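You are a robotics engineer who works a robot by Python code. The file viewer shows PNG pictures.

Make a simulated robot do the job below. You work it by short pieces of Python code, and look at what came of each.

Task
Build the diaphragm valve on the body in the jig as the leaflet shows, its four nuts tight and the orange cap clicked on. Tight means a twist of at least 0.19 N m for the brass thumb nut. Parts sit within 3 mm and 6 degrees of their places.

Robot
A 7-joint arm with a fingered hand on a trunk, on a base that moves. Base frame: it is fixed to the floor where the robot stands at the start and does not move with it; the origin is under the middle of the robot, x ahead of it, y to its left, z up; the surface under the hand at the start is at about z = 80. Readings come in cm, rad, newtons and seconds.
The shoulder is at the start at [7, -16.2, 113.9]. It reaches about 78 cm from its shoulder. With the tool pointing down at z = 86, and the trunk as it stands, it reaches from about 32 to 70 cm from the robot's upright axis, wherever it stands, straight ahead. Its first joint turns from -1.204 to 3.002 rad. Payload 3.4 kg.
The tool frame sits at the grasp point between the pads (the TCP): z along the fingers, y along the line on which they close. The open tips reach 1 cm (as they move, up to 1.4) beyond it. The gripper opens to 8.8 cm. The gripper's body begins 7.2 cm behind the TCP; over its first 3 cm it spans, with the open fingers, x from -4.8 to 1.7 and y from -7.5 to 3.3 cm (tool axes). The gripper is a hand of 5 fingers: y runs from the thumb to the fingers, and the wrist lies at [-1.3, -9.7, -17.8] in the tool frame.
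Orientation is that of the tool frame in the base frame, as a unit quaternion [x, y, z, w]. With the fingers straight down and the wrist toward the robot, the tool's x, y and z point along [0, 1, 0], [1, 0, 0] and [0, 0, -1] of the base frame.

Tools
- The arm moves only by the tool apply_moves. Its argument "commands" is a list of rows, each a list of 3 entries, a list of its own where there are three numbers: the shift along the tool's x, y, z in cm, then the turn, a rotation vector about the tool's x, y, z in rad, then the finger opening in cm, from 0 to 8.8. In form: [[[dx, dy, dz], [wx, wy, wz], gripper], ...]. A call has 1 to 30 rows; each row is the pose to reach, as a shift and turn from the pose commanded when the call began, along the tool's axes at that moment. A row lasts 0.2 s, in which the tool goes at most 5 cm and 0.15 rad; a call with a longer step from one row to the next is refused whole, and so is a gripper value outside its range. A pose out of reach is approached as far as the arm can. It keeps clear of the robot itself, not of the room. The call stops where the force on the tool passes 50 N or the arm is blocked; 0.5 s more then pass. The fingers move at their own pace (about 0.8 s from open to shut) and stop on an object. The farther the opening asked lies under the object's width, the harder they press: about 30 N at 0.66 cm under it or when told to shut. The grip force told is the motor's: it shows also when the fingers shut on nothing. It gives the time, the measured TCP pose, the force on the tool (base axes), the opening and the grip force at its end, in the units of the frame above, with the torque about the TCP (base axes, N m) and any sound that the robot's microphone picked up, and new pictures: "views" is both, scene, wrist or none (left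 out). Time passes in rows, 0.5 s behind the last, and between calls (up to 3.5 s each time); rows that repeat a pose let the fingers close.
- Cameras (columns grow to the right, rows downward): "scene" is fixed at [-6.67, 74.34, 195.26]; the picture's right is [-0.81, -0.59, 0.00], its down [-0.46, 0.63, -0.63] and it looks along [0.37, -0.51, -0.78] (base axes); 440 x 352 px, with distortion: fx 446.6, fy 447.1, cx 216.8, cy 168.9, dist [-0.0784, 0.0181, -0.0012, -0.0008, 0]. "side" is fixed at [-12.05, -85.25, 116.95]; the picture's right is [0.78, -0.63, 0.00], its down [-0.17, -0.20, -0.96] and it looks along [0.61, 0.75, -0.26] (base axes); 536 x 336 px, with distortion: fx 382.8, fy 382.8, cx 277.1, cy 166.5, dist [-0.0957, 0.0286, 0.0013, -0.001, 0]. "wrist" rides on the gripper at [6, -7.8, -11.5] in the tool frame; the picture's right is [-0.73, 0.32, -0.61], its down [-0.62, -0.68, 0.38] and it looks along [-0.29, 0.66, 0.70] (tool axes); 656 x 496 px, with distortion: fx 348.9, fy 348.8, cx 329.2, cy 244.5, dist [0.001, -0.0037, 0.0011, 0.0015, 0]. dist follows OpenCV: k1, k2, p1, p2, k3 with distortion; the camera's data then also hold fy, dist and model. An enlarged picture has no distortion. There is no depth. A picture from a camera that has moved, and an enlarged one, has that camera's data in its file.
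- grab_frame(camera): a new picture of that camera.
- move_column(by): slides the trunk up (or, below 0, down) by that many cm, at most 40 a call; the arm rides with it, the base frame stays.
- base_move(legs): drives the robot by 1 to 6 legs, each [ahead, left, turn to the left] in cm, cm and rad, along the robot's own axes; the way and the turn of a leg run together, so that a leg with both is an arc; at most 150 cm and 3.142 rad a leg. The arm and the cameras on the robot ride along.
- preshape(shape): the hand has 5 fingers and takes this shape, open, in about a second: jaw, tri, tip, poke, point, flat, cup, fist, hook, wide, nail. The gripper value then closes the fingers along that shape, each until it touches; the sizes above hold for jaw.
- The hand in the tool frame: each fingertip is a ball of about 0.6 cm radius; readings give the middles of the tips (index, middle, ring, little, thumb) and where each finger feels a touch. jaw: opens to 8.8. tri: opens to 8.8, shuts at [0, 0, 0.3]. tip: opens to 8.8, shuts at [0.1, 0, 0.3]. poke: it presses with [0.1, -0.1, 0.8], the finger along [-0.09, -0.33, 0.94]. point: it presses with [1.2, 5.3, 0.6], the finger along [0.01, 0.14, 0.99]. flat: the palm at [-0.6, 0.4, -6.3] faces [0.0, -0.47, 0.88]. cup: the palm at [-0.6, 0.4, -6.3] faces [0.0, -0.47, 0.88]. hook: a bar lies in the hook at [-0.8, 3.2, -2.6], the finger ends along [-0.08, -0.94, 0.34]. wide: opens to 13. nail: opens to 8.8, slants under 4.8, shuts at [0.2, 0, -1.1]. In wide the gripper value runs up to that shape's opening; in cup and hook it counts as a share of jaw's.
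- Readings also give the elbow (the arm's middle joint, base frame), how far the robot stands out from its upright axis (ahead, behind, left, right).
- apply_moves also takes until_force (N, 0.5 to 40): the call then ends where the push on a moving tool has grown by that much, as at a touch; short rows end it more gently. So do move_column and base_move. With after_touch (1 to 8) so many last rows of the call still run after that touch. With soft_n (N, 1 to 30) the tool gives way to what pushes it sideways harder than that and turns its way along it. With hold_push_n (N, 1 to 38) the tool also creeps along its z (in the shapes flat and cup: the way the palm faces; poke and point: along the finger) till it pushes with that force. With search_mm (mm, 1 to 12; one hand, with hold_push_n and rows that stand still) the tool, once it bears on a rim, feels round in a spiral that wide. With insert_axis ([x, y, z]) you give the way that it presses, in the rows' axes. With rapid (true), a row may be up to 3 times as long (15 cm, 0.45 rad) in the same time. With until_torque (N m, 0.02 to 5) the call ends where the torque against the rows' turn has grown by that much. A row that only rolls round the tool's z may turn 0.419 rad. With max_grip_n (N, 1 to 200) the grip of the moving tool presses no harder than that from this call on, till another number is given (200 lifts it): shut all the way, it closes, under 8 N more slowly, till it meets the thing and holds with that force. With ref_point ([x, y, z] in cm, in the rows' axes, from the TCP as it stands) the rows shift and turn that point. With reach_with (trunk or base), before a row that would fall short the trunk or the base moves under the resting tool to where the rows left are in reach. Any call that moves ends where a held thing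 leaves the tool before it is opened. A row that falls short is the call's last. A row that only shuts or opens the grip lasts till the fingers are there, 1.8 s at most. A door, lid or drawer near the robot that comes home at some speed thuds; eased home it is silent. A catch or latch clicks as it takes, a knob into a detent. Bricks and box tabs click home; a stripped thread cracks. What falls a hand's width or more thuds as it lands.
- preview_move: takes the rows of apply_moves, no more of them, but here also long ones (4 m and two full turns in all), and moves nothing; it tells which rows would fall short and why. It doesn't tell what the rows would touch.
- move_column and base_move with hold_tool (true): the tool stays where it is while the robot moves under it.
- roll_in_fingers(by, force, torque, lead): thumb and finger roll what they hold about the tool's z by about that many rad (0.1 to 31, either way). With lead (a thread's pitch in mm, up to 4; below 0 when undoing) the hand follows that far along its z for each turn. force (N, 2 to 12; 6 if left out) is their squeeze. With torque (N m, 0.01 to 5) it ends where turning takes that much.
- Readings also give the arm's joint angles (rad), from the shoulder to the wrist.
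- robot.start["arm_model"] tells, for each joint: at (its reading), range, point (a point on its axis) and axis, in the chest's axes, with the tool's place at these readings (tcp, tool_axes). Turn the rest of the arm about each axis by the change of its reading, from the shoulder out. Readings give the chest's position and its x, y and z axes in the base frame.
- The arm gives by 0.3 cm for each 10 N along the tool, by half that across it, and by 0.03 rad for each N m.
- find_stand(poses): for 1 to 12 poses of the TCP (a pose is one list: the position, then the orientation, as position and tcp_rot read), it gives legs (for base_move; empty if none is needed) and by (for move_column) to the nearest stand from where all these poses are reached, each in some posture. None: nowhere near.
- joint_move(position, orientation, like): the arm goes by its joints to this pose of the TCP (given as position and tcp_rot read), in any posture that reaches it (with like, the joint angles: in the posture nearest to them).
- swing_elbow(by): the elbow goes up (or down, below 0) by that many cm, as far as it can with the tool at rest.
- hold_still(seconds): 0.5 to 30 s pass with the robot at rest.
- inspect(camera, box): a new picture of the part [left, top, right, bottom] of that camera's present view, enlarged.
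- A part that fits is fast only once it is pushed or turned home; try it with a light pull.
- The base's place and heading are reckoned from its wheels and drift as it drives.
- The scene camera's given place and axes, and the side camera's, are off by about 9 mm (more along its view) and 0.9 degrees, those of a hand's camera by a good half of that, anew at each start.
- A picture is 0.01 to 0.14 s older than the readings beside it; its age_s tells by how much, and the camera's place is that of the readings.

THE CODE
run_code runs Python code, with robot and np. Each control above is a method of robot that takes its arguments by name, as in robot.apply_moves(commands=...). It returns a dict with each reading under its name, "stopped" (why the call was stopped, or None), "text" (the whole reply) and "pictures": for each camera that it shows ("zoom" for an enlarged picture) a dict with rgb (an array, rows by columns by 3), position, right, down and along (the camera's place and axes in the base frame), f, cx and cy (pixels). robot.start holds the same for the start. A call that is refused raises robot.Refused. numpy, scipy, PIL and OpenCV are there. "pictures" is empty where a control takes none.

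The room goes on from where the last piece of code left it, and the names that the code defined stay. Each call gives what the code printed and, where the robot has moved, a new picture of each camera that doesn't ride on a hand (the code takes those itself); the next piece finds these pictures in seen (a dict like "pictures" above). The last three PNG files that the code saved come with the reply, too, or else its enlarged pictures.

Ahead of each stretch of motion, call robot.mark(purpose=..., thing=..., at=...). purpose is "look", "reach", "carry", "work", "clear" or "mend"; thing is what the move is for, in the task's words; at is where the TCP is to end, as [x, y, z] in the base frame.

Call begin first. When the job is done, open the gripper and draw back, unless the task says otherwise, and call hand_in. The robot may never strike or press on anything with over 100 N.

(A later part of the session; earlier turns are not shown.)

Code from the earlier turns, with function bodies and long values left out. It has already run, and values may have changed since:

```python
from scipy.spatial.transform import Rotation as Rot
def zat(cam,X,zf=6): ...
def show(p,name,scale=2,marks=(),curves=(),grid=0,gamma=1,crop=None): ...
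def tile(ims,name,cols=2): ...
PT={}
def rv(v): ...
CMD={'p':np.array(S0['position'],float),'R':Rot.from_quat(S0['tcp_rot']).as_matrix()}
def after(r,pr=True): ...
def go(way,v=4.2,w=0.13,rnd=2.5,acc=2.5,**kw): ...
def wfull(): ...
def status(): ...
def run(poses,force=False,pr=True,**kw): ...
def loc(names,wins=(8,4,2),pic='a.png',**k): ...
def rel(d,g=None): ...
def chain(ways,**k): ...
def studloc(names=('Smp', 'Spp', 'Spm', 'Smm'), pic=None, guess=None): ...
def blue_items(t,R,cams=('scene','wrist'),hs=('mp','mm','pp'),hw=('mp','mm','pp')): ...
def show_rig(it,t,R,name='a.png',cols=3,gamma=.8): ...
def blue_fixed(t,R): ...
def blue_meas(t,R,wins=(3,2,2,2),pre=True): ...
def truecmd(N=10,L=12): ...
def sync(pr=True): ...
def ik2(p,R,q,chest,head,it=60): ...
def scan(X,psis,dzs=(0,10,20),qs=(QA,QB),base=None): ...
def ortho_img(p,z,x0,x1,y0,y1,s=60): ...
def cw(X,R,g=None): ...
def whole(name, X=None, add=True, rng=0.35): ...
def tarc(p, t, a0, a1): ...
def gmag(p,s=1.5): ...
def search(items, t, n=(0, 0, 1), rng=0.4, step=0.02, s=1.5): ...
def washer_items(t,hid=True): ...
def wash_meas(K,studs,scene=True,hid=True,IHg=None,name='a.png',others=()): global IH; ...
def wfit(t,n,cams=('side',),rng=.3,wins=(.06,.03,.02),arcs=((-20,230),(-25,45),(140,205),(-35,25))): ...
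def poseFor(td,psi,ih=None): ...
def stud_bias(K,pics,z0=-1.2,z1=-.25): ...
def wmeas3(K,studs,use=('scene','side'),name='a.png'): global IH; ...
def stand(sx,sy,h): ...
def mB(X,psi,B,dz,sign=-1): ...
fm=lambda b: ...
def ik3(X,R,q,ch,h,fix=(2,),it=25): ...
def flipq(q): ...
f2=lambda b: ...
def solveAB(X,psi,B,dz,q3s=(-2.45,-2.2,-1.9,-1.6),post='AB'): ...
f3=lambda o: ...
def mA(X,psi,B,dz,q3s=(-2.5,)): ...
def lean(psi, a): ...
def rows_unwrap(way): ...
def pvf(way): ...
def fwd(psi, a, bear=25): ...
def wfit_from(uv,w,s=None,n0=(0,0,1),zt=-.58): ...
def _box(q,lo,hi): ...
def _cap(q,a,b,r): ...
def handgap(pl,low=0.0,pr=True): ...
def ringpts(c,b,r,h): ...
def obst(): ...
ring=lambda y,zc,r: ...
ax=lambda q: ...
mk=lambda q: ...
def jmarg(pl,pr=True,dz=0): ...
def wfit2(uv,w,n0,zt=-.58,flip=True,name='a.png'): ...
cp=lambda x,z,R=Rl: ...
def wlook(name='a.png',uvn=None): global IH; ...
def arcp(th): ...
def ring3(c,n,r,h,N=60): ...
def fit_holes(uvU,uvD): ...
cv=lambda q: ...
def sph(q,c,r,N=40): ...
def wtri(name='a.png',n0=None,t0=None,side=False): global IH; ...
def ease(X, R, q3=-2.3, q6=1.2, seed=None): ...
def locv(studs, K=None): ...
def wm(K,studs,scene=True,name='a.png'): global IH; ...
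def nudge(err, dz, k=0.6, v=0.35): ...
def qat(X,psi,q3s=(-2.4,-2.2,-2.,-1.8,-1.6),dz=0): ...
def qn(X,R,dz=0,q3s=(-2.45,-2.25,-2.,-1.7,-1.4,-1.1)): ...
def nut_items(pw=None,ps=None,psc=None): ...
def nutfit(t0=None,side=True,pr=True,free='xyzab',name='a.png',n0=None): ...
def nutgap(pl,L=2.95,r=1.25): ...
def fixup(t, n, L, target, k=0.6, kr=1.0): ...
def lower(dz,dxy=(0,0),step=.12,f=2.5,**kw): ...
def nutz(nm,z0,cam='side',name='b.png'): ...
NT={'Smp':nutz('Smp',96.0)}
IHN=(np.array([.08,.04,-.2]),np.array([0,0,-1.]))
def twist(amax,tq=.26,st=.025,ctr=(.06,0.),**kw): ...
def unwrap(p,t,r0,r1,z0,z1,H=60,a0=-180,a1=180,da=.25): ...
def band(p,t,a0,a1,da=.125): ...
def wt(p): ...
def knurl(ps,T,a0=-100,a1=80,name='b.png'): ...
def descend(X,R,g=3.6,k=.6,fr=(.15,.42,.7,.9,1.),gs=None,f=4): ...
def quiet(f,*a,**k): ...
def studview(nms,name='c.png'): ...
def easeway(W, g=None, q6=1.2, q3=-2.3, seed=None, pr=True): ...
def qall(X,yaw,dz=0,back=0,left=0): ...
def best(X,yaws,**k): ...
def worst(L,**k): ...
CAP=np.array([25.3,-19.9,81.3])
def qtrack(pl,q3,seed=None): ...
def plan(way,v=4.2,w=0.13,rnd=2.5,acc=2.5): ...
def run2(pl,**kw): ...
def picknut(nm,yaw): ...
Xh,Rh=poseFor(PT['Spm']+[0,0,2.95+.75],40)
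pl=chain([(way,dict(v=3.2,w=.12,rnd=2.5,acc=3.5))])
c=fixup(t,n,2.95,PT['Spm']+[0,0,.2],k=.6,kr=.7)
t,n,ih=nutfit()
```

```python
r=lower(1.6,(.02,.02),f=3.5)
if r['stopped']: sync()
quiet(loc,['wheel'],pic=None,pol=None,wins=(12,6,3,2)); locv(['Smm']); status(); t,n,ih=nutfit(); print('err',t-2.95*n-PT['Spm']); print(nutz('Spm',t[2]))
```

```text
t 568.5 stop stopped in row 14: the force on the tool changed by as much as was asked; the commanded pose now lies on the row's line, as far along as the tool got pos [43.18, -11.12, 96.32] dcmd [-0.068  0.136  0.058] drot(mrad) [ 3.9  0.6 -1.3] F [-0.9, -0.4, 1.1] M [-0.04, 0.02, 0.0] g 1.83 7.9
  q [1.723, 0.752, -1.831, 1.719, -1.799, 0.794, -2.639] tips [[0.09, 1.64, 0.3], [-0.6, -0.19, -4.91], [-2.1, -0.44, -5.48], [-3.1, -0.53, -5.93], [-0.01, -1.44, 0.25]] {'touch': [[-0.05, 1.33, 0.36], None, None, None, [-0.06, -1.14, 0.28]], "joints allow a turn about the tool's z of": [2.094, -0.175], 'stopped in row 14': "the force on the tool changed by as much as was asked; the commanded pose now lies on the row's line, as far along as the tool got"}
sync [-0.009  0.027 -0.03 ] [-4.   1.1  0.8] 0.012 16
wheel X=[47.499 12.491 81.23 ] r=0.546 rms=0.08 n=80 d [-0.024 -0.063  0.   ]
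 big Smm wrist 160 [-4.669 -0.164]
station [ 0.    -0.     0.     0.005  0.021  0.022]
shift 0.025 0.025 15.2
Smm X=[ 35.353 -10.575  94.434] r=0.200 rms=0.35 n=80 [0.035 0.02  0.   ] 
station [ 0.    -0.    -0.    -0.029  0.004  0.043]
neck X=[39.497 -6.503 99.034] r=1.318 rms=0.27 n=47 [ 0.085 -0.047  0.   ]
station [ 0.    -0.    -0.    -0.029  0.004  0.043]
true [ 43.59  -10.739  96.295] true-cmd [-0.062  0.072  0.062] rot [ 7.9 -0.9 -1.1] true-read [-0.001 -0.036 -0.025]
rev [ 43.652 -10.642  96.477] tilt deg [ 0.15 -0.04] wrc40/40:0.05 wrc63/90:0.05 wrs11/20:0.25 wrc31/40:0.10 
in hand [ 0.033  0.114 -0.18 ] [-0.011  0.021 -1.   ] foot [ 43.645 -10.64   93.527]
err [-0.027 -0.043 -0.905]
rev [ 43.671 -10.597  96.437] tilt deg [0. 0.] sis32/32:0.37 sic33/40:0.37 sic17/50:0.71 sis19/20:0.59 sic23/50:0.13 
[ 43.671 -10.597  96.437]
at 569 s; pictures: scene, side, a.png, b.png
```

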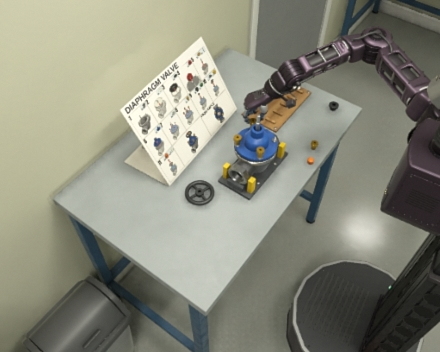

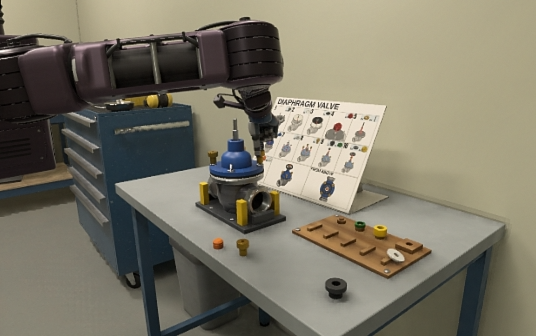

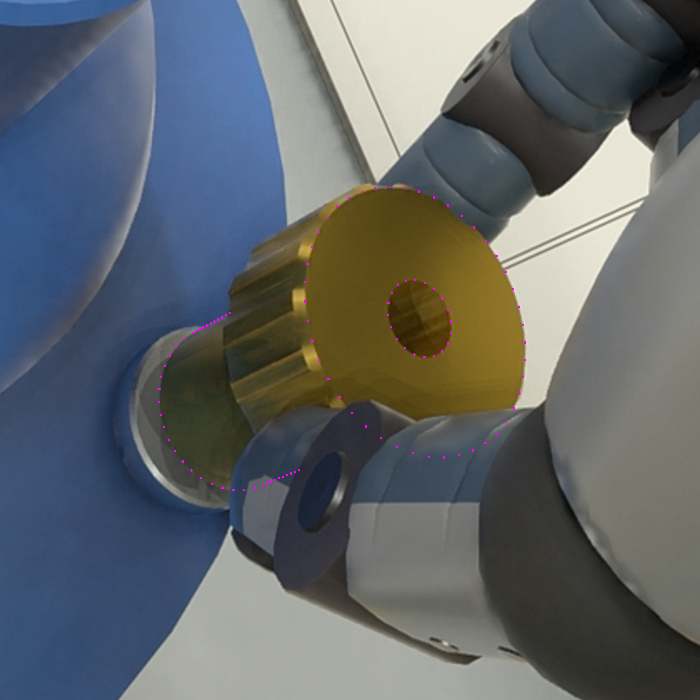

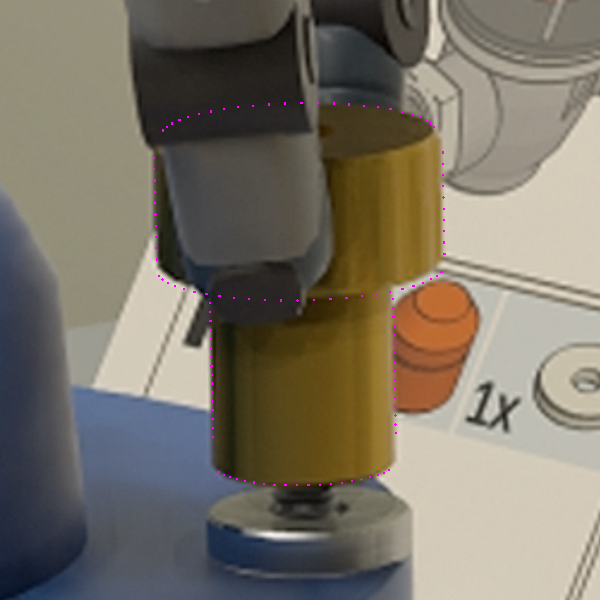

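```python
robot.mark(purpose='work',thing='brass thumb nut',at=[float(v) for v in CMD['p']+[0,0,-.45]])
r=robot.roll_in_fingers(by=24,force=7,lead=1.3,torque=.09); print(r['text']); after(r,False); sync()
quiet(loc,['wheel'],pic=None,pol=None,wins=(12,6,3,2)); locv(['Smm']); p,Rt=status(); print('nut in tool',Rt.T@(np.r_[PT['Spm'][:2],96.0]-p))
print(nutz('Spm',96.05)); k0=zat('wrist',PT['Spm']+[0,0,.9],4); show(k0,'a.png',1,gamma=.7)
```

```text
time: 643.4
position: [43.42, -11.15, 95.89]
tcp_rot: [0.718, 0.697, 0.007, 0.003]
wrist_force: [-0.4, 0.5, -0.1]
mean force: [0.24, 0.22, -0.08]
moment: [0.04, -0.01, 0.0]
grip_width: 2.72
grasp_force: 0.0
shape: tip
fingertips: [[0.01, 1.94, 0.3], [-0.71, -0.33, -3.98], [-2.1, -0.64, -4.74], [-3.16, -0.73, -5.37], [-0.04, -1.99, 0.19]]
joint angles: [1.695, 0.628, -1.798, 1.803, -2.175, 1.257, -1.689]
elbow: [22.52, -35.82, 117.84]
trunk travel left (down, up): [-63.8, 30.2]
robot x, y, heading: [-14.05, -7.21, 0.099]
stands out: [60.7, 26.1, 26.1, 38.9]
chest position: [-13.71, -7.17, 115.16]
chest axes: [[0.9953, 0.0973, -0.001], [-0.0973, 0.9953, 0.0014], [0.0011, -0.0013, 1.0]]
fingers rolled: 22.218
strokes: 31
stopped: the twist at the wrist rose to the torque asked for
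sync [ 0.153  0.171 -0.425] [  20.1    2.7 -721.7] 0.013 18
wheel X=[47.524 12.553 81.23 ] r=0.546 rms=99.00 n=0 d [0. 0. 0.]
   rejected wheel
 big Smm wrist 160 [-4.675 -0.164]
station None
shift 0.35 0.35 0
station None
neck X=[39.462 -6.453 99.034] r=1.318 rms=0.37 n=16 [0.05  0.004 0.   ]
station None
true [ 43.685 -10.702  95.843] true-cmd [-0.119 -0.064  0.036] rot [-0.9  4.3  3.8] true-read [-0.147  0.028 -0.047]
nut in tool [ 0.106 -0.013 -0.156]
rev [ 43.671 -10.597  96.042] tilt deg [0. 0.] sis32/32:0.52 sic31/40:0.10 sic23/50:0.67 sis10/20:0.52 sic49/50:0.16 
[ 43.671 -10.597  96.042]
at 643 s; pictures: scene, side, b.png, a.png
```

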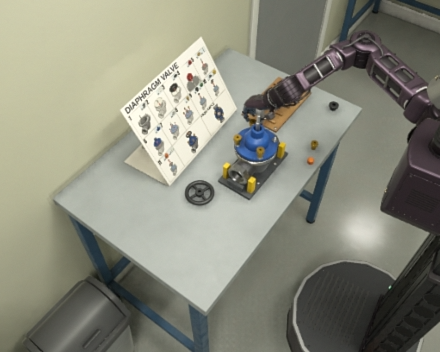

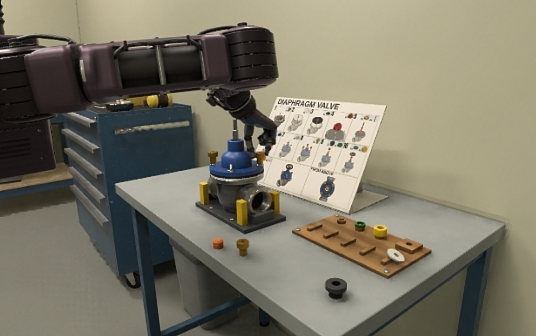

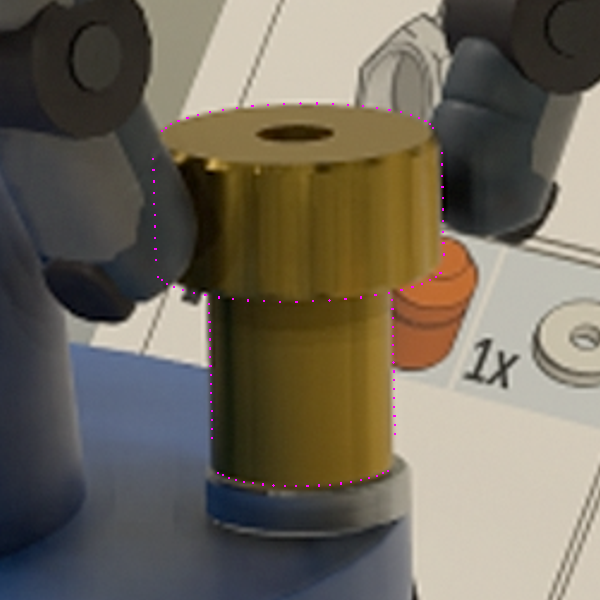

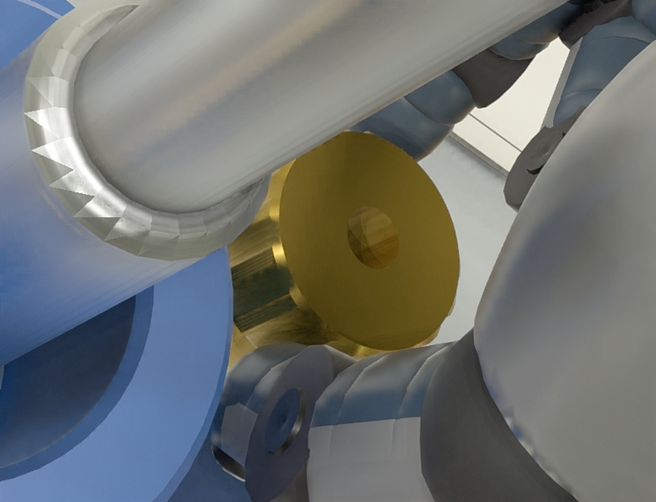

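```python
NT['Spm']=np.r_[PT['Spm'][:2],96.0]; CMD['g']=2.8
Xg,Rg=poseFor(NT['Spm'],42,IHN); cg=cw(Xg+[.03,0,.03],Rg,3.8)
pl=plan([cg],v=1,w=.14,acc=1.5); pl=[(a,b,min(3.8,3.1+.25*i)) for i,(a,b,g) in enumerate(pl)]; jmarg(pl)
robot.mark(purpose='reach',thing='brass thumb nut',at=[float(v) for v in cg[0]])
r=run2(pl)
r=after(robot.preshape(shape='tri'),False); CMD['g']=8.8
quiet(loc,['wheel'],pic=None,pol=None,wins=(12,6,3,2)); studloc(['Smm']); p,Rt=status(); d=Rt.T@(NT['Spm']-p); print('nut in tool',d)
k0=zat('wrist',PT['Spm']+[0,0,.9],4); show(k0,'a.png',1,gamma=.7)
```

```text
jm 0.33/6 0.41/6 0.50/6 0.57/6 0.64/6 0.46/7 0.31/7 q [ 1.95  0.66 -2.2   1.69 -1.59  0.55 -2.69]
t 645.2 stop None pos [43.27, -10.99, 95.89] dcmd [-0.044  0.112  0.06 ] drot(mrad) [ 1.8 -0.8 -4.6] F [0.0, 0.1, 0.1] M [0.04, -0.02, -0.01] g 3.68 0.0
  q [1.679, 0.749, -1.777, 1.686, -1.754, 0.824, -2.726] tips [[0.0, 2.5, 0.25], [-0.71, -0.33, -3.98], [-2.05, -0.65, -4.51], [-3.09, -0.69, -5.2], [-0.03, -2.49, 0.3]] {"joints allow a turn about the tool's z of": [2.094, 0.0]}
wheel X=[47.592 12.414 81.23 ] r=0.544 rms=0.07 n=80 d [ 0.068 -0.14   0.   ]
 big Smm wrist 160 [-4.696 -0.167]
station [ 0.001  0.     0.    -0.052  0.061  0.03 ]
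shift 0.025 0.1 15.1
Smm X=[ 35.334 -10.487  94.435] r=0.200 rms=0.36 n=80 [0.016 0.107 0.   ] 
station [ 0.001  0.     0.001 -0.069 -0.04   0.106]
true [ 43.663 -10.678  95.997] true-cmd [-0.04   0.008  0.167] rot [ 0.8 -1.6 -4.1] true-read [ 0.005 -0.103  0.127]
nut in tool [ 0.055  0.06  -0.003]
at 646 s; pictures: scene, side, a.png
```

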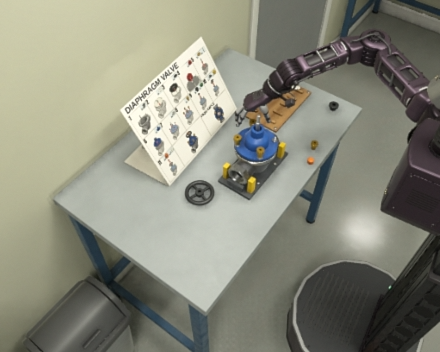

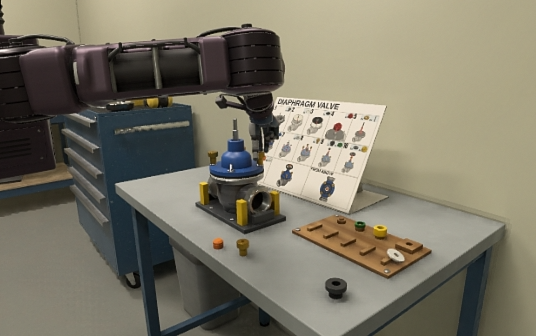

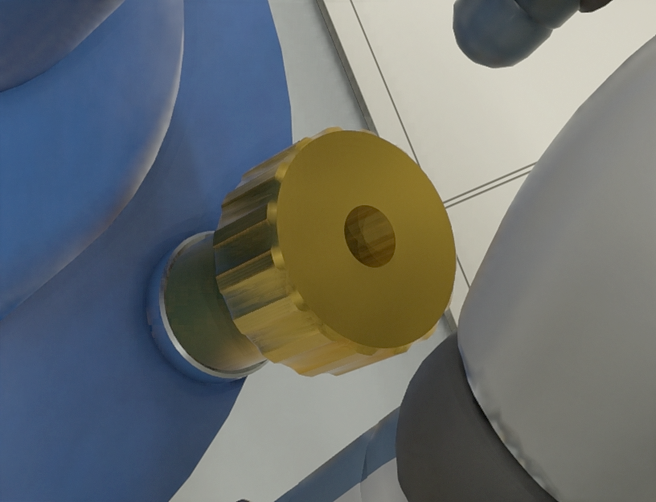

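```python
def tighten(nm,d=(0,0,0),amax=.68,rng=(-100,80)):
    c=rel(d,0.0)
    r=run([(c[0],c[1],3.0),c,c],max_grip_n=200)
    assert r['grasp_force']>15 and r['touch'][4] is not None
    m0=r['moment'][2]; k1=zat('wrist',PT[nm]+[0,0,.9],4)
    robot.mark(purpose='work',thing='brass thumb nut',at=[float(v) for v in CMD['p']])
    r=twist(amax,tq=round(float(np.clip(.28-m0,.15,.38)),2),st=.04,ctr=(.05,0))
    if r['stopped']: sync()
    k2=zat('wrist',PT[nm]+[0,0,.9],4)
    tile([show(x,None,1,gamma=.7) for x in (k1,k2)],'a.png',2); knurl([k1,k2],NT[nm],*rng); print(nutz(nm,96.0,name='c.png')); return r
r=tighten('Spm',(0,.05,.15),rng=(60,240))
```

```text
t 649.3 stop None pos [43.21, -10.94, 95.72] dcmd [-0.141  0.129  0.04 ] drot(mrad) [ 3.5  2.8 -1.9] F [-3.1, 2.6, -0.1] M [0.02, 0.01, 0.11] g 1.2 28.2
  q [1.674, 0.745, -1.777, 1.688, -1.763, 0.82, -2.717] tips [[0.79, 1.0, 0.44], [-1.1, 1.08, 0.31], [-2.12, -0.61, -5.13], [-3.05, -0.61, -5.67], [-0.17, -1.65, 0.27]] {'mean force': [-0.43, 0.71, -0.08], 'touch': [[0.49, 0.75, 0.43], [-0.94, 0.91, 0.3], None, None, [-0.07, -1.31, 0.24]], "joints allow a turn about the tool's z of": [2.094, 0.0]}
t 653.1 stop stopped in row 11: the torque grew by the amount asked; the commanded pose is now the measured one pos [43.93, -10.77, 95.72] dcmd [-0.1   0.13 -0.15] drot(mrad) [0. 0. 0.] F [14.4, 6.5, -1.1] M [0.04, -0.02, 0.01] g 0.67 29.9
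  q [1.707, 0.7, -1.813, 1.772, -2.049, 0.986, -2.121] tips [[0.67, 0.46, 0.19], [-0.8, 0.48, 0.12], [-2.21, -0.4, -5.49], [-3.07, -0.45, -5.97], [1.44, 0.77, -0.68]] {'touch': [[0.86, 0.54, -0.25], [-0.62, 0.16, 0.13], None, None, None], "joints allow a turn about the tool's z of": [1.745, -0.524], 'stopped in row 11': 'the torque grew by the amount asked; the commanded pose is now the measured one'}
turned [ 0.009  0.    -0.376]
sync [-0.768 -0.037 -0.182] [-4.1 -0.4 -1.3] 0.016 18
rev [ 43.582 -10.609  96.   ] tilt deg [0. 0.] wrc40/40:0.07 wrc58/90:0.12 
rev [ 43.631 -10.783  96.   ] tilt deg [0. 0.] wrc25/40:0.50 wrc45/90:0.15 
rev [ 43.671 -10.597  96.042] tilt deg [0. 0.] sis0/32:9.00 sic12/40:0.60 sic32/50:0.12 sis0/20:9.00 sic30/50:0.31 
[ 43.671 -10.597  96.042]
at 653 s; pictures: scene, side, a.png, b.png, c.png
```

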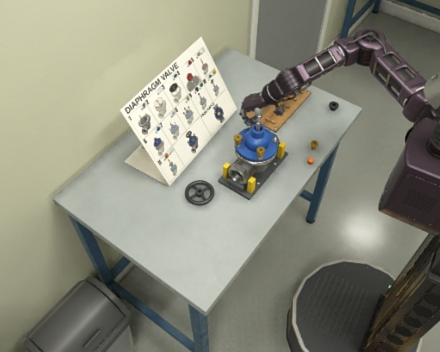

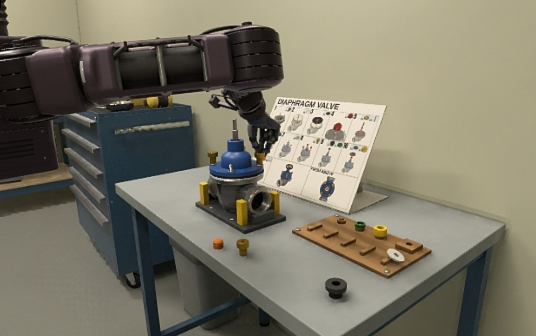

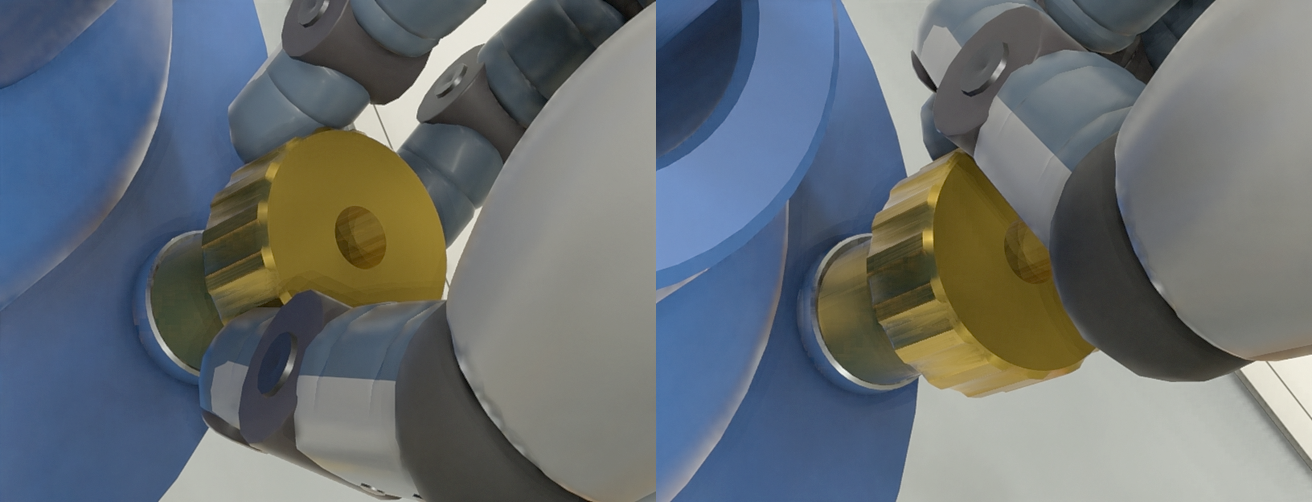

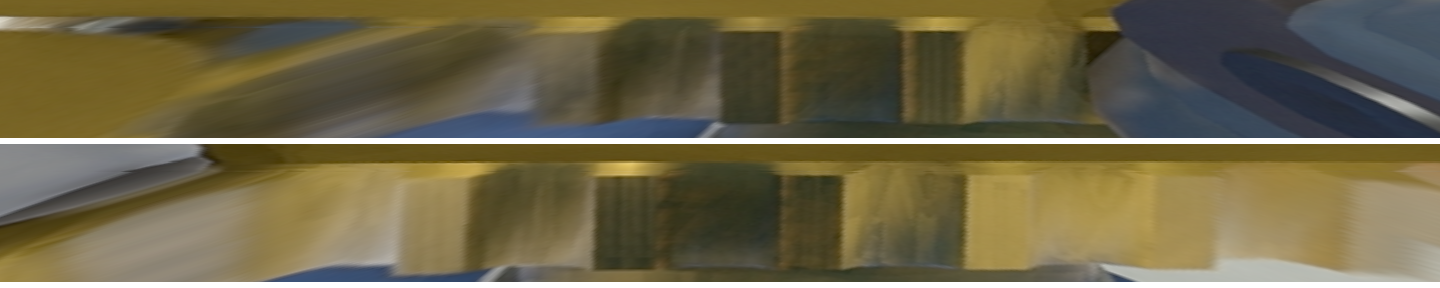

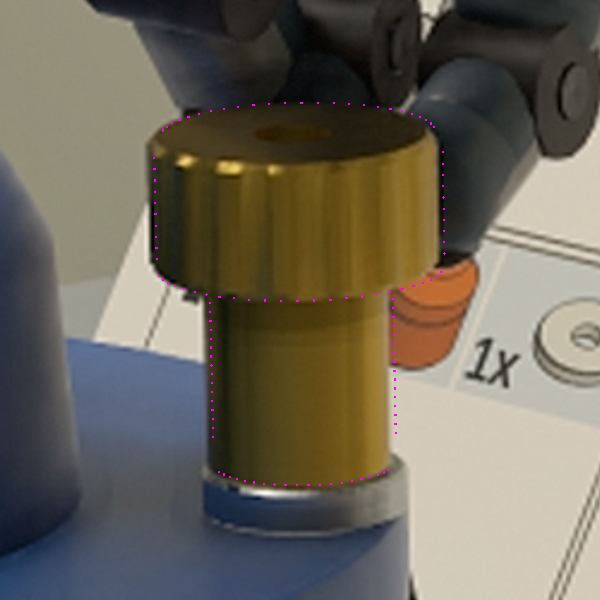

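```python
Xg,Rg=poseFor(NT['Spm'],41,(np.array([.08,.0,-.3]),IHN[1]))
robot.mark(purpose='mend',thing='brass thumb nut',at=[float(v) for v in cw(Xg,Rg)[0]])
p0,R0=CMD['p'].copy(),CMD['R']; up=cw(Xg+[0,0,1.5],Rg,4.2); w_=Rot.from_matrix(up[1]@R0.T).as_rotvec()
pl=[(p0+[0,0,.1],R0,1.6),(p0+[0,0,.7],R0,2.6),(p0+[0,0,1.4],R0,3.6)]+[(p0+[0,0,1.4]+(up[0]-p0-[0,0,1.4])*s,rv(w_*s)@R0,4.2) for s in (.3,.65,1)]
r=run2(pl); print(r.get('touch'))
quiet(loc,['wheel'],pic=None,pol=None,wins=(12,6,3,2)); locv(['Smm']); p,Rt=status(); d=Rt.T@(NT['Spm']-p); print('nut in tool',d)
print(nutz('Spm',96.0,name='c.png')); show(zat('wrist',PT['Spm']+[0,0,.9],3),'a.png',1,gamma=.7)
```

```text
t 655.0 stop None pos [43.33, -11.09, 97.2] dcmd [-0.004 -0.017  0.   ] drot(mrad) [4.5 0.1 2.6] F [0.2, 0.3, -0.7] M [-0.03, 0.03, 0.03] g 4.2 0.1
  q [1.71, 0.749, -1.775, 1.688, -1.735, 0.843, -2.716] tips [[0.79, 2.74, 0.27], [-0.75, 2.7, 0.35], [-2.08, -0.57, -4.73], [-3.12, -0.69, -5.23], [0.02, -2.84, 0.23]] {"joints allow a turn about the tool's z of": [2.094, 0.0]}
None
wheel X=[47.609 12.605 81.23 ] r=0.548 rms=0.07 n=80 d [0.085 0.052 0.   ]
 big Smm wrist 160 [-4.717 -0.171]
station [-0.     0.     0.    -0.04  -0.011 -0.029]
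shift -0.025 -0.025 17.1
Smm X=[ 35.293 -10.616  94.437] r=0.200 rms=0.27 n=80 [-0.024 -0.022  0.   ] 
station [-0.     0.001  0.    -0.015  0.01  -0.051]
neck X=[39.423 -6.483 99.035] r=1.318 rms=0.43 n=25 [ 0.011 -0.027  0.   ]
station [-0.     0.001  0.    -0.015  0.01  -0.051]
true [ 43.798 -10.69   97.231] true-cmd [ 0.079 -0.036  0.031] rot [3.3 0.3 1. ] true-read [ 0.083 -0.019  0.031]
nut in tool [ 0.15  -0.037  1.232]
rev [ 43.671 -10.597  96.029] tilt deg [0. 0.] sis32/32:0.57 sic21/40:0.21 sic24/50:0.76 sis20/20:0.54 sic27/50:0.25 
[ 43.671 -10.597  96.029]
at 655 s; pictures: scene, side, c.png, a.png
```

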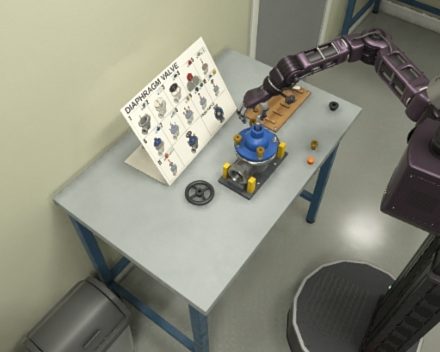

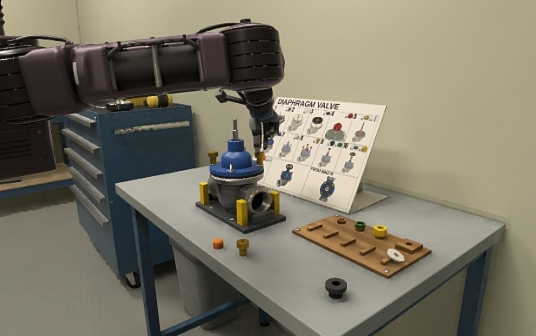

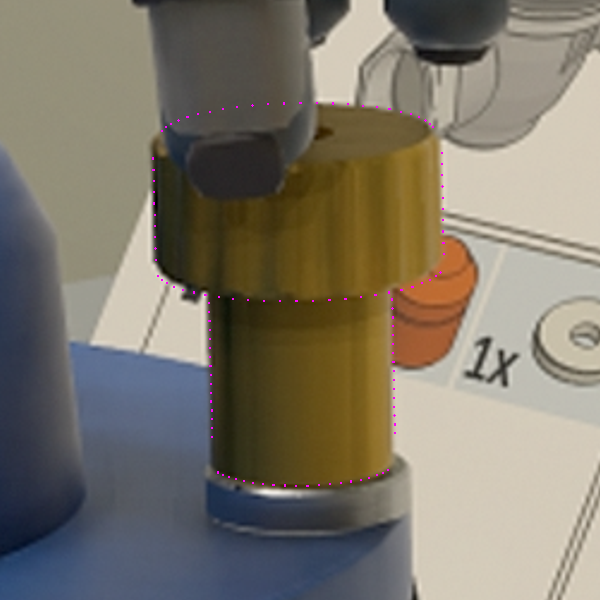

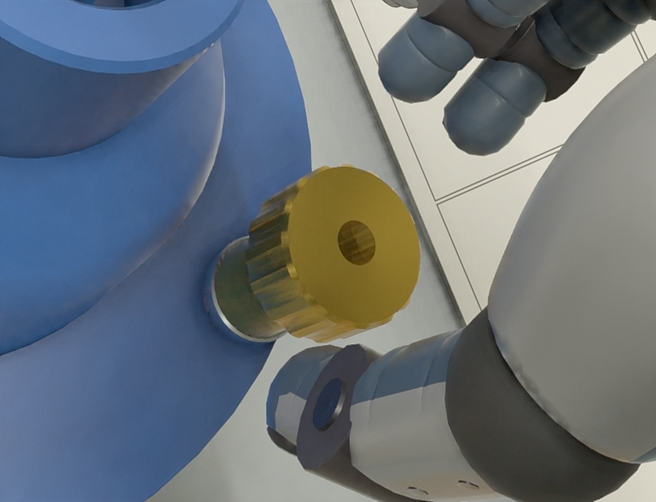

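```python
r=descend(Xg,Rg,g=3.4,fr=(.3,.65,.9,1.))
t,n,ih=nutfit(t0=NT['Spm'],n0=(0,0,1),free='xyz',name='d.png'); d=ih[0]-[.08,0,-.3]; print(d)
assert np.abs(d).max()<.3
def tighten(nm,d=(0,0,0),amax=.68,rng=(-100,80),F=22):
    c=rel(d,0.0)
    r=run([c,c,c],max_grip_n=F)
    assert r['grasp_force']>15 and r['touch'][4] is not None
    m0=r['moment'][2]; k1=zat('wrist',PT[nm]+[0,0,.9],4)
    robot.mark(purpose='work',thing='brass thumb nut',at=[float(v) for v in CMD['p']])
    r=twist(amax,tq=round(float(np.clip(.27-m0,.15,.36)),2),st=.04,ctr=(.05,0))
    if r['stopped']: sync()
    k2=zat('wrist',PT[nm]+[0,0,.9],4)
    tile([show(x,None,1,gamma=.7) for x in (k1,k2)],'a.png',2); knurl([k1,k2],NT[nm],*rng); print(nutz(nm,96.0,name='c.png')); return r
r=tighten('Spm',d*[1,.5,.8],rng=(60,240))
```

```text
t 656.2 stop None pos [43.34, -11.02, 95.78] dcmd [0.048 0.034 0.08 ] drot(mrad) [2.7 1.  2.7] F [0.4, 0.1, -0.3] M [0.01, -0.01, -0.02] g 3.27 0.1
  q [1.682, 0.747, -1.784, 1.689, -1.77, 0.82, -2.697] tips [[0.78, 2.25, 0.36], [-0.75, 2.31, 0.36], [-2.08, -0.57, -4.73], [-3.05, -0.71, -5.19], [0.05, -2.37, 0.26]] {"joints allow a turn about the tool's z of": [2.094, 0.0]}
rev [ 43.537 -10.714  96.125] tilt deg [0. 0.] wrc40/40:0.07 wrc83/90:0.13 wrs11/20:0.25 wrc32/40:0.32 
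in hand [ 0.057 -0.082 -0.402] [ 0.003  0.003 -1.   ] foot [ 43.537 -10.714  93.175]
[-0.023 -0.082 -0.102]
t 658.0 stop None pos [43.17, -11.07, 95.79] dcmd [-0.106  0.028  0.008] drot(mrad) [5.3 1.9 2.7] F [0.9, 2.3, 0.8] M [0.05, 0.0, -0.01] g 1.28 22.5
  q [1.682, 0.75, -1.784, 1.695, -1.768, 0.82, -2.697] tips [[0.63, 1.28, 0.39], [-0.81, 1.32, 0.36], [-2.12, -0.65, -5.2], [-2.97, -0.62, -5.63], [-0.03, -1.43, 0.17]] {'mean force': [-0.14, 2.43, 0.25], 'touch': [[0.43, 0.98, 0.38], [-0.64, 1.09, 0.31], None, None, [-0.04, -1.18, 0.15]], "joints allow a turn about the tool's z of": [2.094, 0.0]}
t 661.3 stop stopped in row 11: the torque grew by the amount asked; the commanded pose is now the measured one pos [43.09, -10.88, 95.82] dcmd [-0.1   0.13 -0.15] drot(mrad) [0. 0. 0.] F [0.5, 1.6, 0.0] M [0.05, -0.06, 0.27] g 1.13 22.1
  q [1.696, 0.709, -1.806, 1.792, -2.07, 0.997, -2.098] tips [[0.82, 1.14, 0.39], [-0.81, 1.47, 0.34], [-2.13, -0.4, -5.49], [-3.1, -0.46, -5.92], [-0.38, -1.52, 0.11]] {'touch': [[0.61, 0.93, 0.37], [-0.69, 1.09, 0.3], None, None, [-0.29, -1.17, 0.16]], "joints allow a turn about the tool's z of": [1.745, -0.524], 'stopped in row 11': 'the torque grew by the amount asked; the commanded pose is now the measured one'}
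turned [ 0.012 -0.003 -0.37 ]
sync [-0.056  0.085 -0.159] [-3.8 -0.2 -7.6] 0.015 18
rev [ 43.516 -10.589  96.   ] tilt deg [0. 0.] wrc40/40:0.07 wrc64/90:0.15 
rev [ 43.695 -10.789  96.   ] tilt deg [0. 0.] wrc40/40:0.10 wrc71/90:0.17 
rev [ 43.671 -10.597  96.006] tilt deg [0. 0.] sis30/32:0.55 sic27/40:0.42 sic11/50:0.87 sis10/20:0.44 sic33/50:0.09 
[ 43.671 -10.597  96.006]
at 661 s; pictures: scene, side, a.png, b.png, c.png
```

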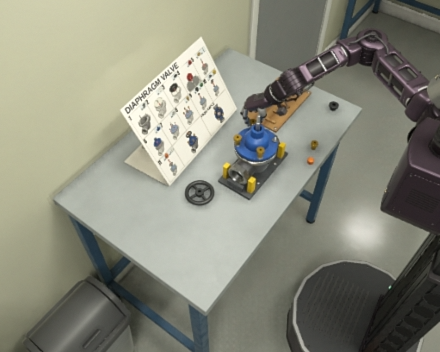

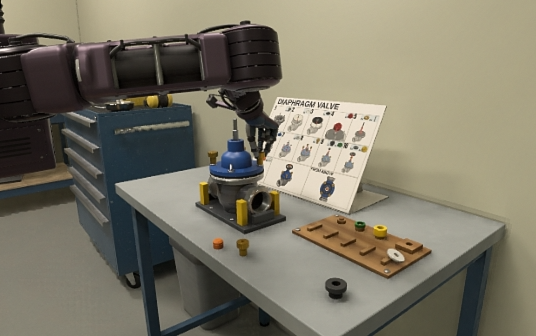

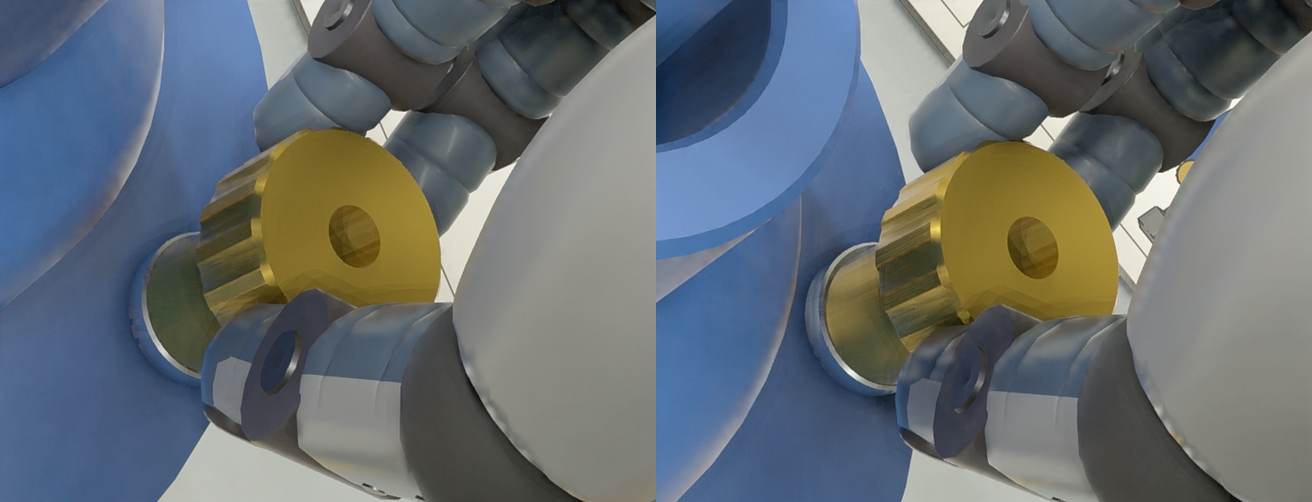

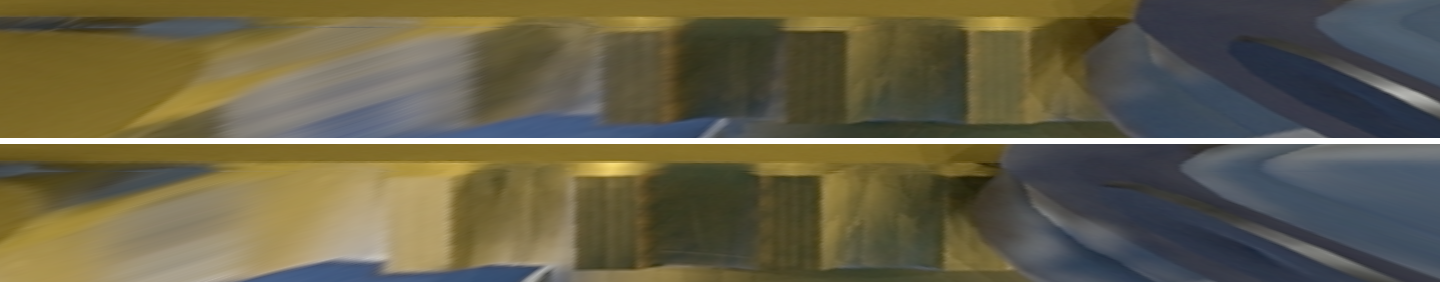

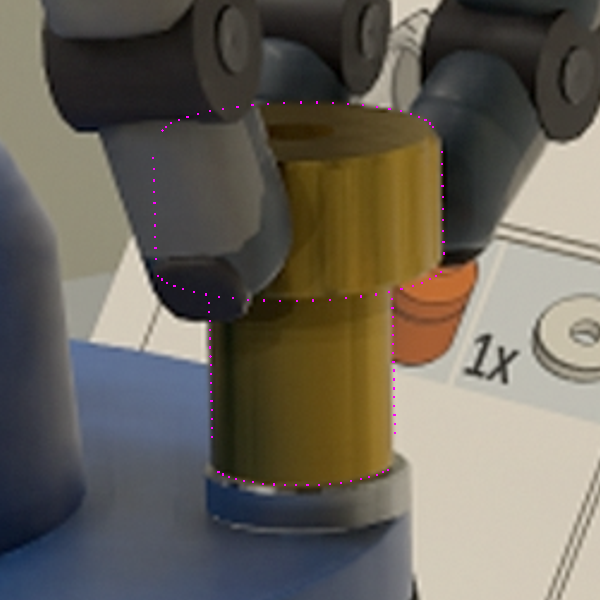

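```python
ys=list(range(-60,50,10)); print(ys)
for nm,X in (('nutA',PT['nutA']-[0,0,.2]),('+3',PT['nutA']+[0,0,3]),('mid',np.array([29.5,-21,92])),('mid2',np.array([33,-15,99])),('Smm+4',PT['Smm']+[0,0,3.7]),('Smm',PT['Smm']+[0,0,1.4])):
    print('%-6s'%nm,' '.join(f2(qall(X,y)) for y in ys))
```

```text
[-60, -50, -40, -30, -20, -10, 0, 10, 20, 30, 40]
nutA   -0.16/6 -0.15/6 -0.11/6 -0.04/6  0.06/6  0.08/5  0.10/5  0.14/5  0.23/4  0.28/4  0.33/4
+3     -0.18/6 -0.16/6 -0.13/6 -0.06/6  0.03/6  0.09/4  0.10/4  0.13/4  0.17/4  0.22/4  0.28/4
mid    -0.11/6 -0.10/6 -0.08/6 -0.04/6  0.03/6  0.07/4  0.07/4  0.09/4  0.12/4  0.16/4  0.21/4
mid2   -0.01/6  0.03/6  0.08/6  0.13/6  0.18/6  0.23/4  0.22/4  0.22/4  0.24/4  0.27/4  0.32/4
Smm+4   0.02/6  0.08/6  0.14/6  0.19/6  0.25/6  0.32/6  0.36/4  0.35/4  0.36/4  0.39/4  0.43/4
Smm     0.03/6  0.08/6  0.13/6  0.18/6  0.24/6  0.30/6  0.36/4  0.36/4  0.36/4  0.39/4  0.43/4
at 661 s; pictures: none, as the robot has not moved
```

```python
CMD['g']=0.0; c0=(CMD['p'].copy(),CMD['R'],4.2)
Xn,Rn=poseFor(PT['nutA'],25,IHN)
W=[(43.8,-10.8,98.6,22),(42,-17,99.5,24),(33,-24.5,93,25),(*(Xn+[0,0,3.2]),25)]
way=easeway(W,g=5.5)
pl=chain([(way,dict(v=3.4,w=.14,rnd=2.2,acc=2.5))]); pl=[(a,b,max(g,4.2)) for a,b,g in pl]; print(len(pl)); m=jmarg(pl); g_=handgap(pl)
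assert m>.1 and g_>.4
robot.mark(purpose='clear',thing='brass thumb nut',at=[float(v) for v in pl[2][0]])
r=run([c0],pr=False)
robot.mark(purpose='reach',thing='brass thumb nut',at=[float(v) for v in cw(Xn,Rn)[0]])
r=run2(pl)
r=after(robot.preshape(shape='tip'),False); CMD['g']=8.8
quiet(loc,['nutA'],pic=None,pol=None,wins=(12,6,3,2)); p,Rt=status(); print('nut in tool',Rt.T@(PT['nutA']-p))
show(wfull(),'a.png',1.3,gamma=.8); print(nutz('Spm',96.0,name='c.png'))
```

```text
ease [ 43.8 -10.8  98.6  22. ] tilt 0.0 q [ 2.09  0.58 -2.3   1.77 -1.82  0.67 -2.06] 0.0 m 0.27 3
ease [ 42.  -17.   99.5  24. ] tilt 0.0 q [ 2.14  0.8  -2.3   1.87 -1.79  0.69 -2.26] 0.0 m 0.27 3
ease [ 33.  -24.5  93.   25. ] tilt 0.0 q [ 2.03  1.24 -2.3   2.22 -2.14  0.77 -2.25] 0.0 m 0.27 3
ease [ 27.7 -26.   85.9  25. ] tilt 0.0 q [ 1.76  1.37 -2.3   2.32 -2.54  0.73 -2.07] 0.0 m 0.19 4
11
jm 0.42/6 0.42/6 0.43/6 0.44/6 0.45/6 0.41/4 0.33/4 0.27/4 0.23/4 0.20/4 0.19/4 q [ 1.32  1.41 -1.81  2.32 -2.48  0.79 -2.2 ]
1.6ti 3.0fi 5.7fi 6.7ti 5.7ti 5.5ti 6.1ti 6.0ti 6.2ti 6.3ti 6.7ti | min (np.float64(1.0757768929482925), 'tips', array([ 43.6, -10.6,  96.5]))
t 665.8 stop None pos [27.19, -26.42, 85.64] dcmd [ 0.055 -0.167 -0.23 ] drot(mrad) [-1.7  1.1 -1.1] F [-0.1, -0.5, 0.4] M [0.02, 0.03, 0.01] g 5.24 0.0
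  q [1.424, 1.403, -1.922, 2.32, -2.498, 0.775, -2.173] tips [[0.75, 3.33, 0.3], [-0.65, 3.35, 0.28], [-2.11, -0.57, -4.73], [-2.98, -0.69, -5.19], [0.07, -3.38, 0.17]] {"joints allow a turn about the tool's z of": [0.698, -0.349]}
nutA X=[ 27.841 -26.012  82.87 ] r=0.341 rms=0.17 n=74 d [ 0.132 -0.071  0.   ]
 big Smm wrist 160 [-4.703 -0.173]
station [ 0.     0.     0.    -0.072  0.05  -0.054]
true [ 27.695 -26.121  85.686] true-cmd [-0.001 -0.1   -0.183] rot [ 0.4 -1.   0.5] true-read [-0.067  0.066  0.046]
nut in tool [0.156 0.088 2.816]
rev [ 43.67  -10.594  96.03 ] tilt deg [0. 0.] sis32/32:0.53 sic17/40:0.25 sic24/50:0.66 sis20/20:0.56 sic48/50:0.17 
[ 43.67  -10.594  96.03 ]
at 667 s; pictures: scene, side, a.png, c.png
```

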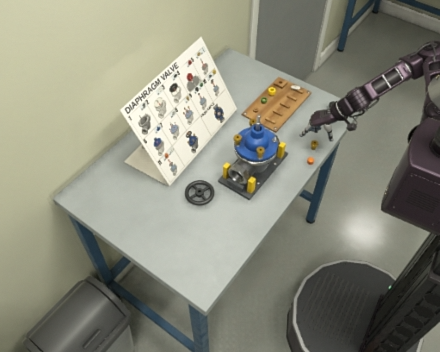

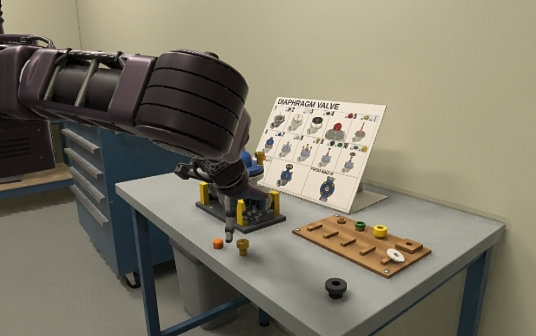

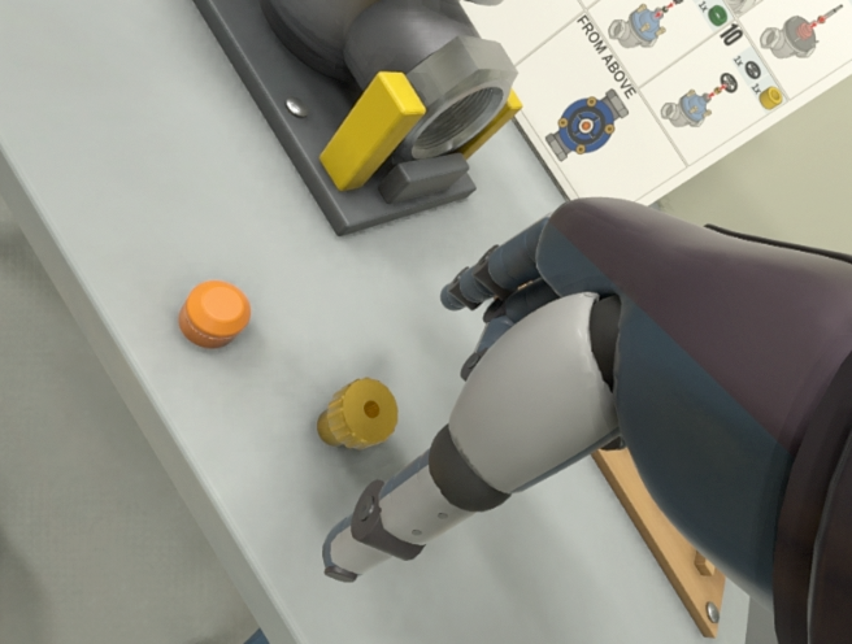

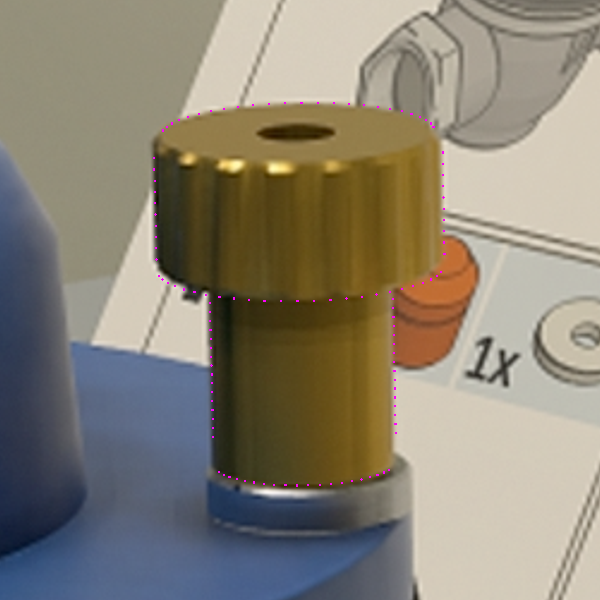

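```python
capW=[zat('wrist',CAP,5)]; capS=zat('side',CAP,14); capC=zat('scene',CAP,14)
tile([show(x,None,1,gamma=.8) for x in (capW[0],capS,capC)],'c.png',3)
t,n,ih=picknut('nutA',25)
capW.append(zat('wrist',CAP,5))
```

```text
t 668.6 stop None pos [27.15, -26.14, 82.7] dcmd [ 0.     0.063 -0.02 ] drot(mrad) [ 0.   0.  -1.1] F [-0.8, -0.1, 0.2] M [0.0, 0.04, -0.01] g 3.11 0.1
  q [1.395, 1.347, -2.007, 2.264, -2.648, 0.724, -2.054] tips [[0.01, 2.24, 0.35], [-0.68, -0.28, -3.97], [-2.07, -0.61, -4.58], [-2.98, -0.69, -5.19], [0.02, -2.27, 0.32]] {"joints allow a turn about the tool's z of": [0.698, -0.349]}
rev [ 27.714 -26.097  82.87 ] tilt deg [0. 0.] wrc36/40:0.09 wrc77/90:0.08 wrs10/20:0.21 wrc32/40:0.07 
in hand [-0.078 -0.09  -0.166] [-0.001  0.001 -1.   ] foot [ 27.714 -26.097  79.92 ]
d [-0.158 -0.13   0.034]
t 669.4 stop None pos [27.14, -26.37, 82.73] dcmd [0.008 0.014 0.037] drot(mrad) [ 0.   0.  -1.1] F [-0.1, 0.3, 0.4] M [-0.04, 0.0, -0.02] g 2.98 0.0
  q [1.393, 1.353, -2.007, 2.264, -2.648, 0.719, -2.058] tips [[-0.03, 2.06, 0.28], [-0.68, -0.28, -3.97], [-2.1, -0.61, -4.64], [-3.06, -0.69, -5.15], [0.03, -2.11, 0.2]] {"joints allow a turn about the tool's z of": [0.698, -0.349]}
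rev [ 27.744 -26.134  82.91 ] tilt deg [0. 0.] wrc35/40:0.07 wrc87/90:0.06 wrs8/20:0.15 wrc34/40:0.05 
in hand [ 0.032  0.025 -0.208] [-0.001  0.002 -1.   ] foot [ 27.744 -26.134  79.96 ]
t 670.5 stop None pos [27.21, -26.41, 82.76] dcmd [ 0.078 -0.026  0.067] drot(mrad) [-1.7  1.1 -1.1] F [-1.0, -0.2, -1.1] M [0.02, -0.02, 0.02] g 2.13 8.0
  q [1.395, 1.354, -2.007, 2.262, -2.642, 0.717, -2.063] tips [[0.06, 1.63, 0.3], [-0.69, -0.32, -4.41], [-2.14, -0.53, -4.85], [-2.99, -0.64, -5.48], [0.04, -1.69, 0.11]] {'mean force': [0.14, 0.01, 0.06], 'touch': [[0.3, 1.23, 0.36], None, None, None, [-0.1, -1.21, 0.26]], "joints allow a turn about the tool's z of": [0.698, -0.349]}
rev [ 27.832 -26.089  82.969] tilt deg [ 0.29 -0.72] wrc35/40:0.06 wrc68/90:0.07 wrs8/20:0.19 wrc34/40:0.05 
in hand [ 0.052  0.004 -0.265] [-0.014  0.001 -1.   ] foot [ 27.817 -26.052  80.019]
at 670 s; pictures: scene, side, c.png, a.png
```

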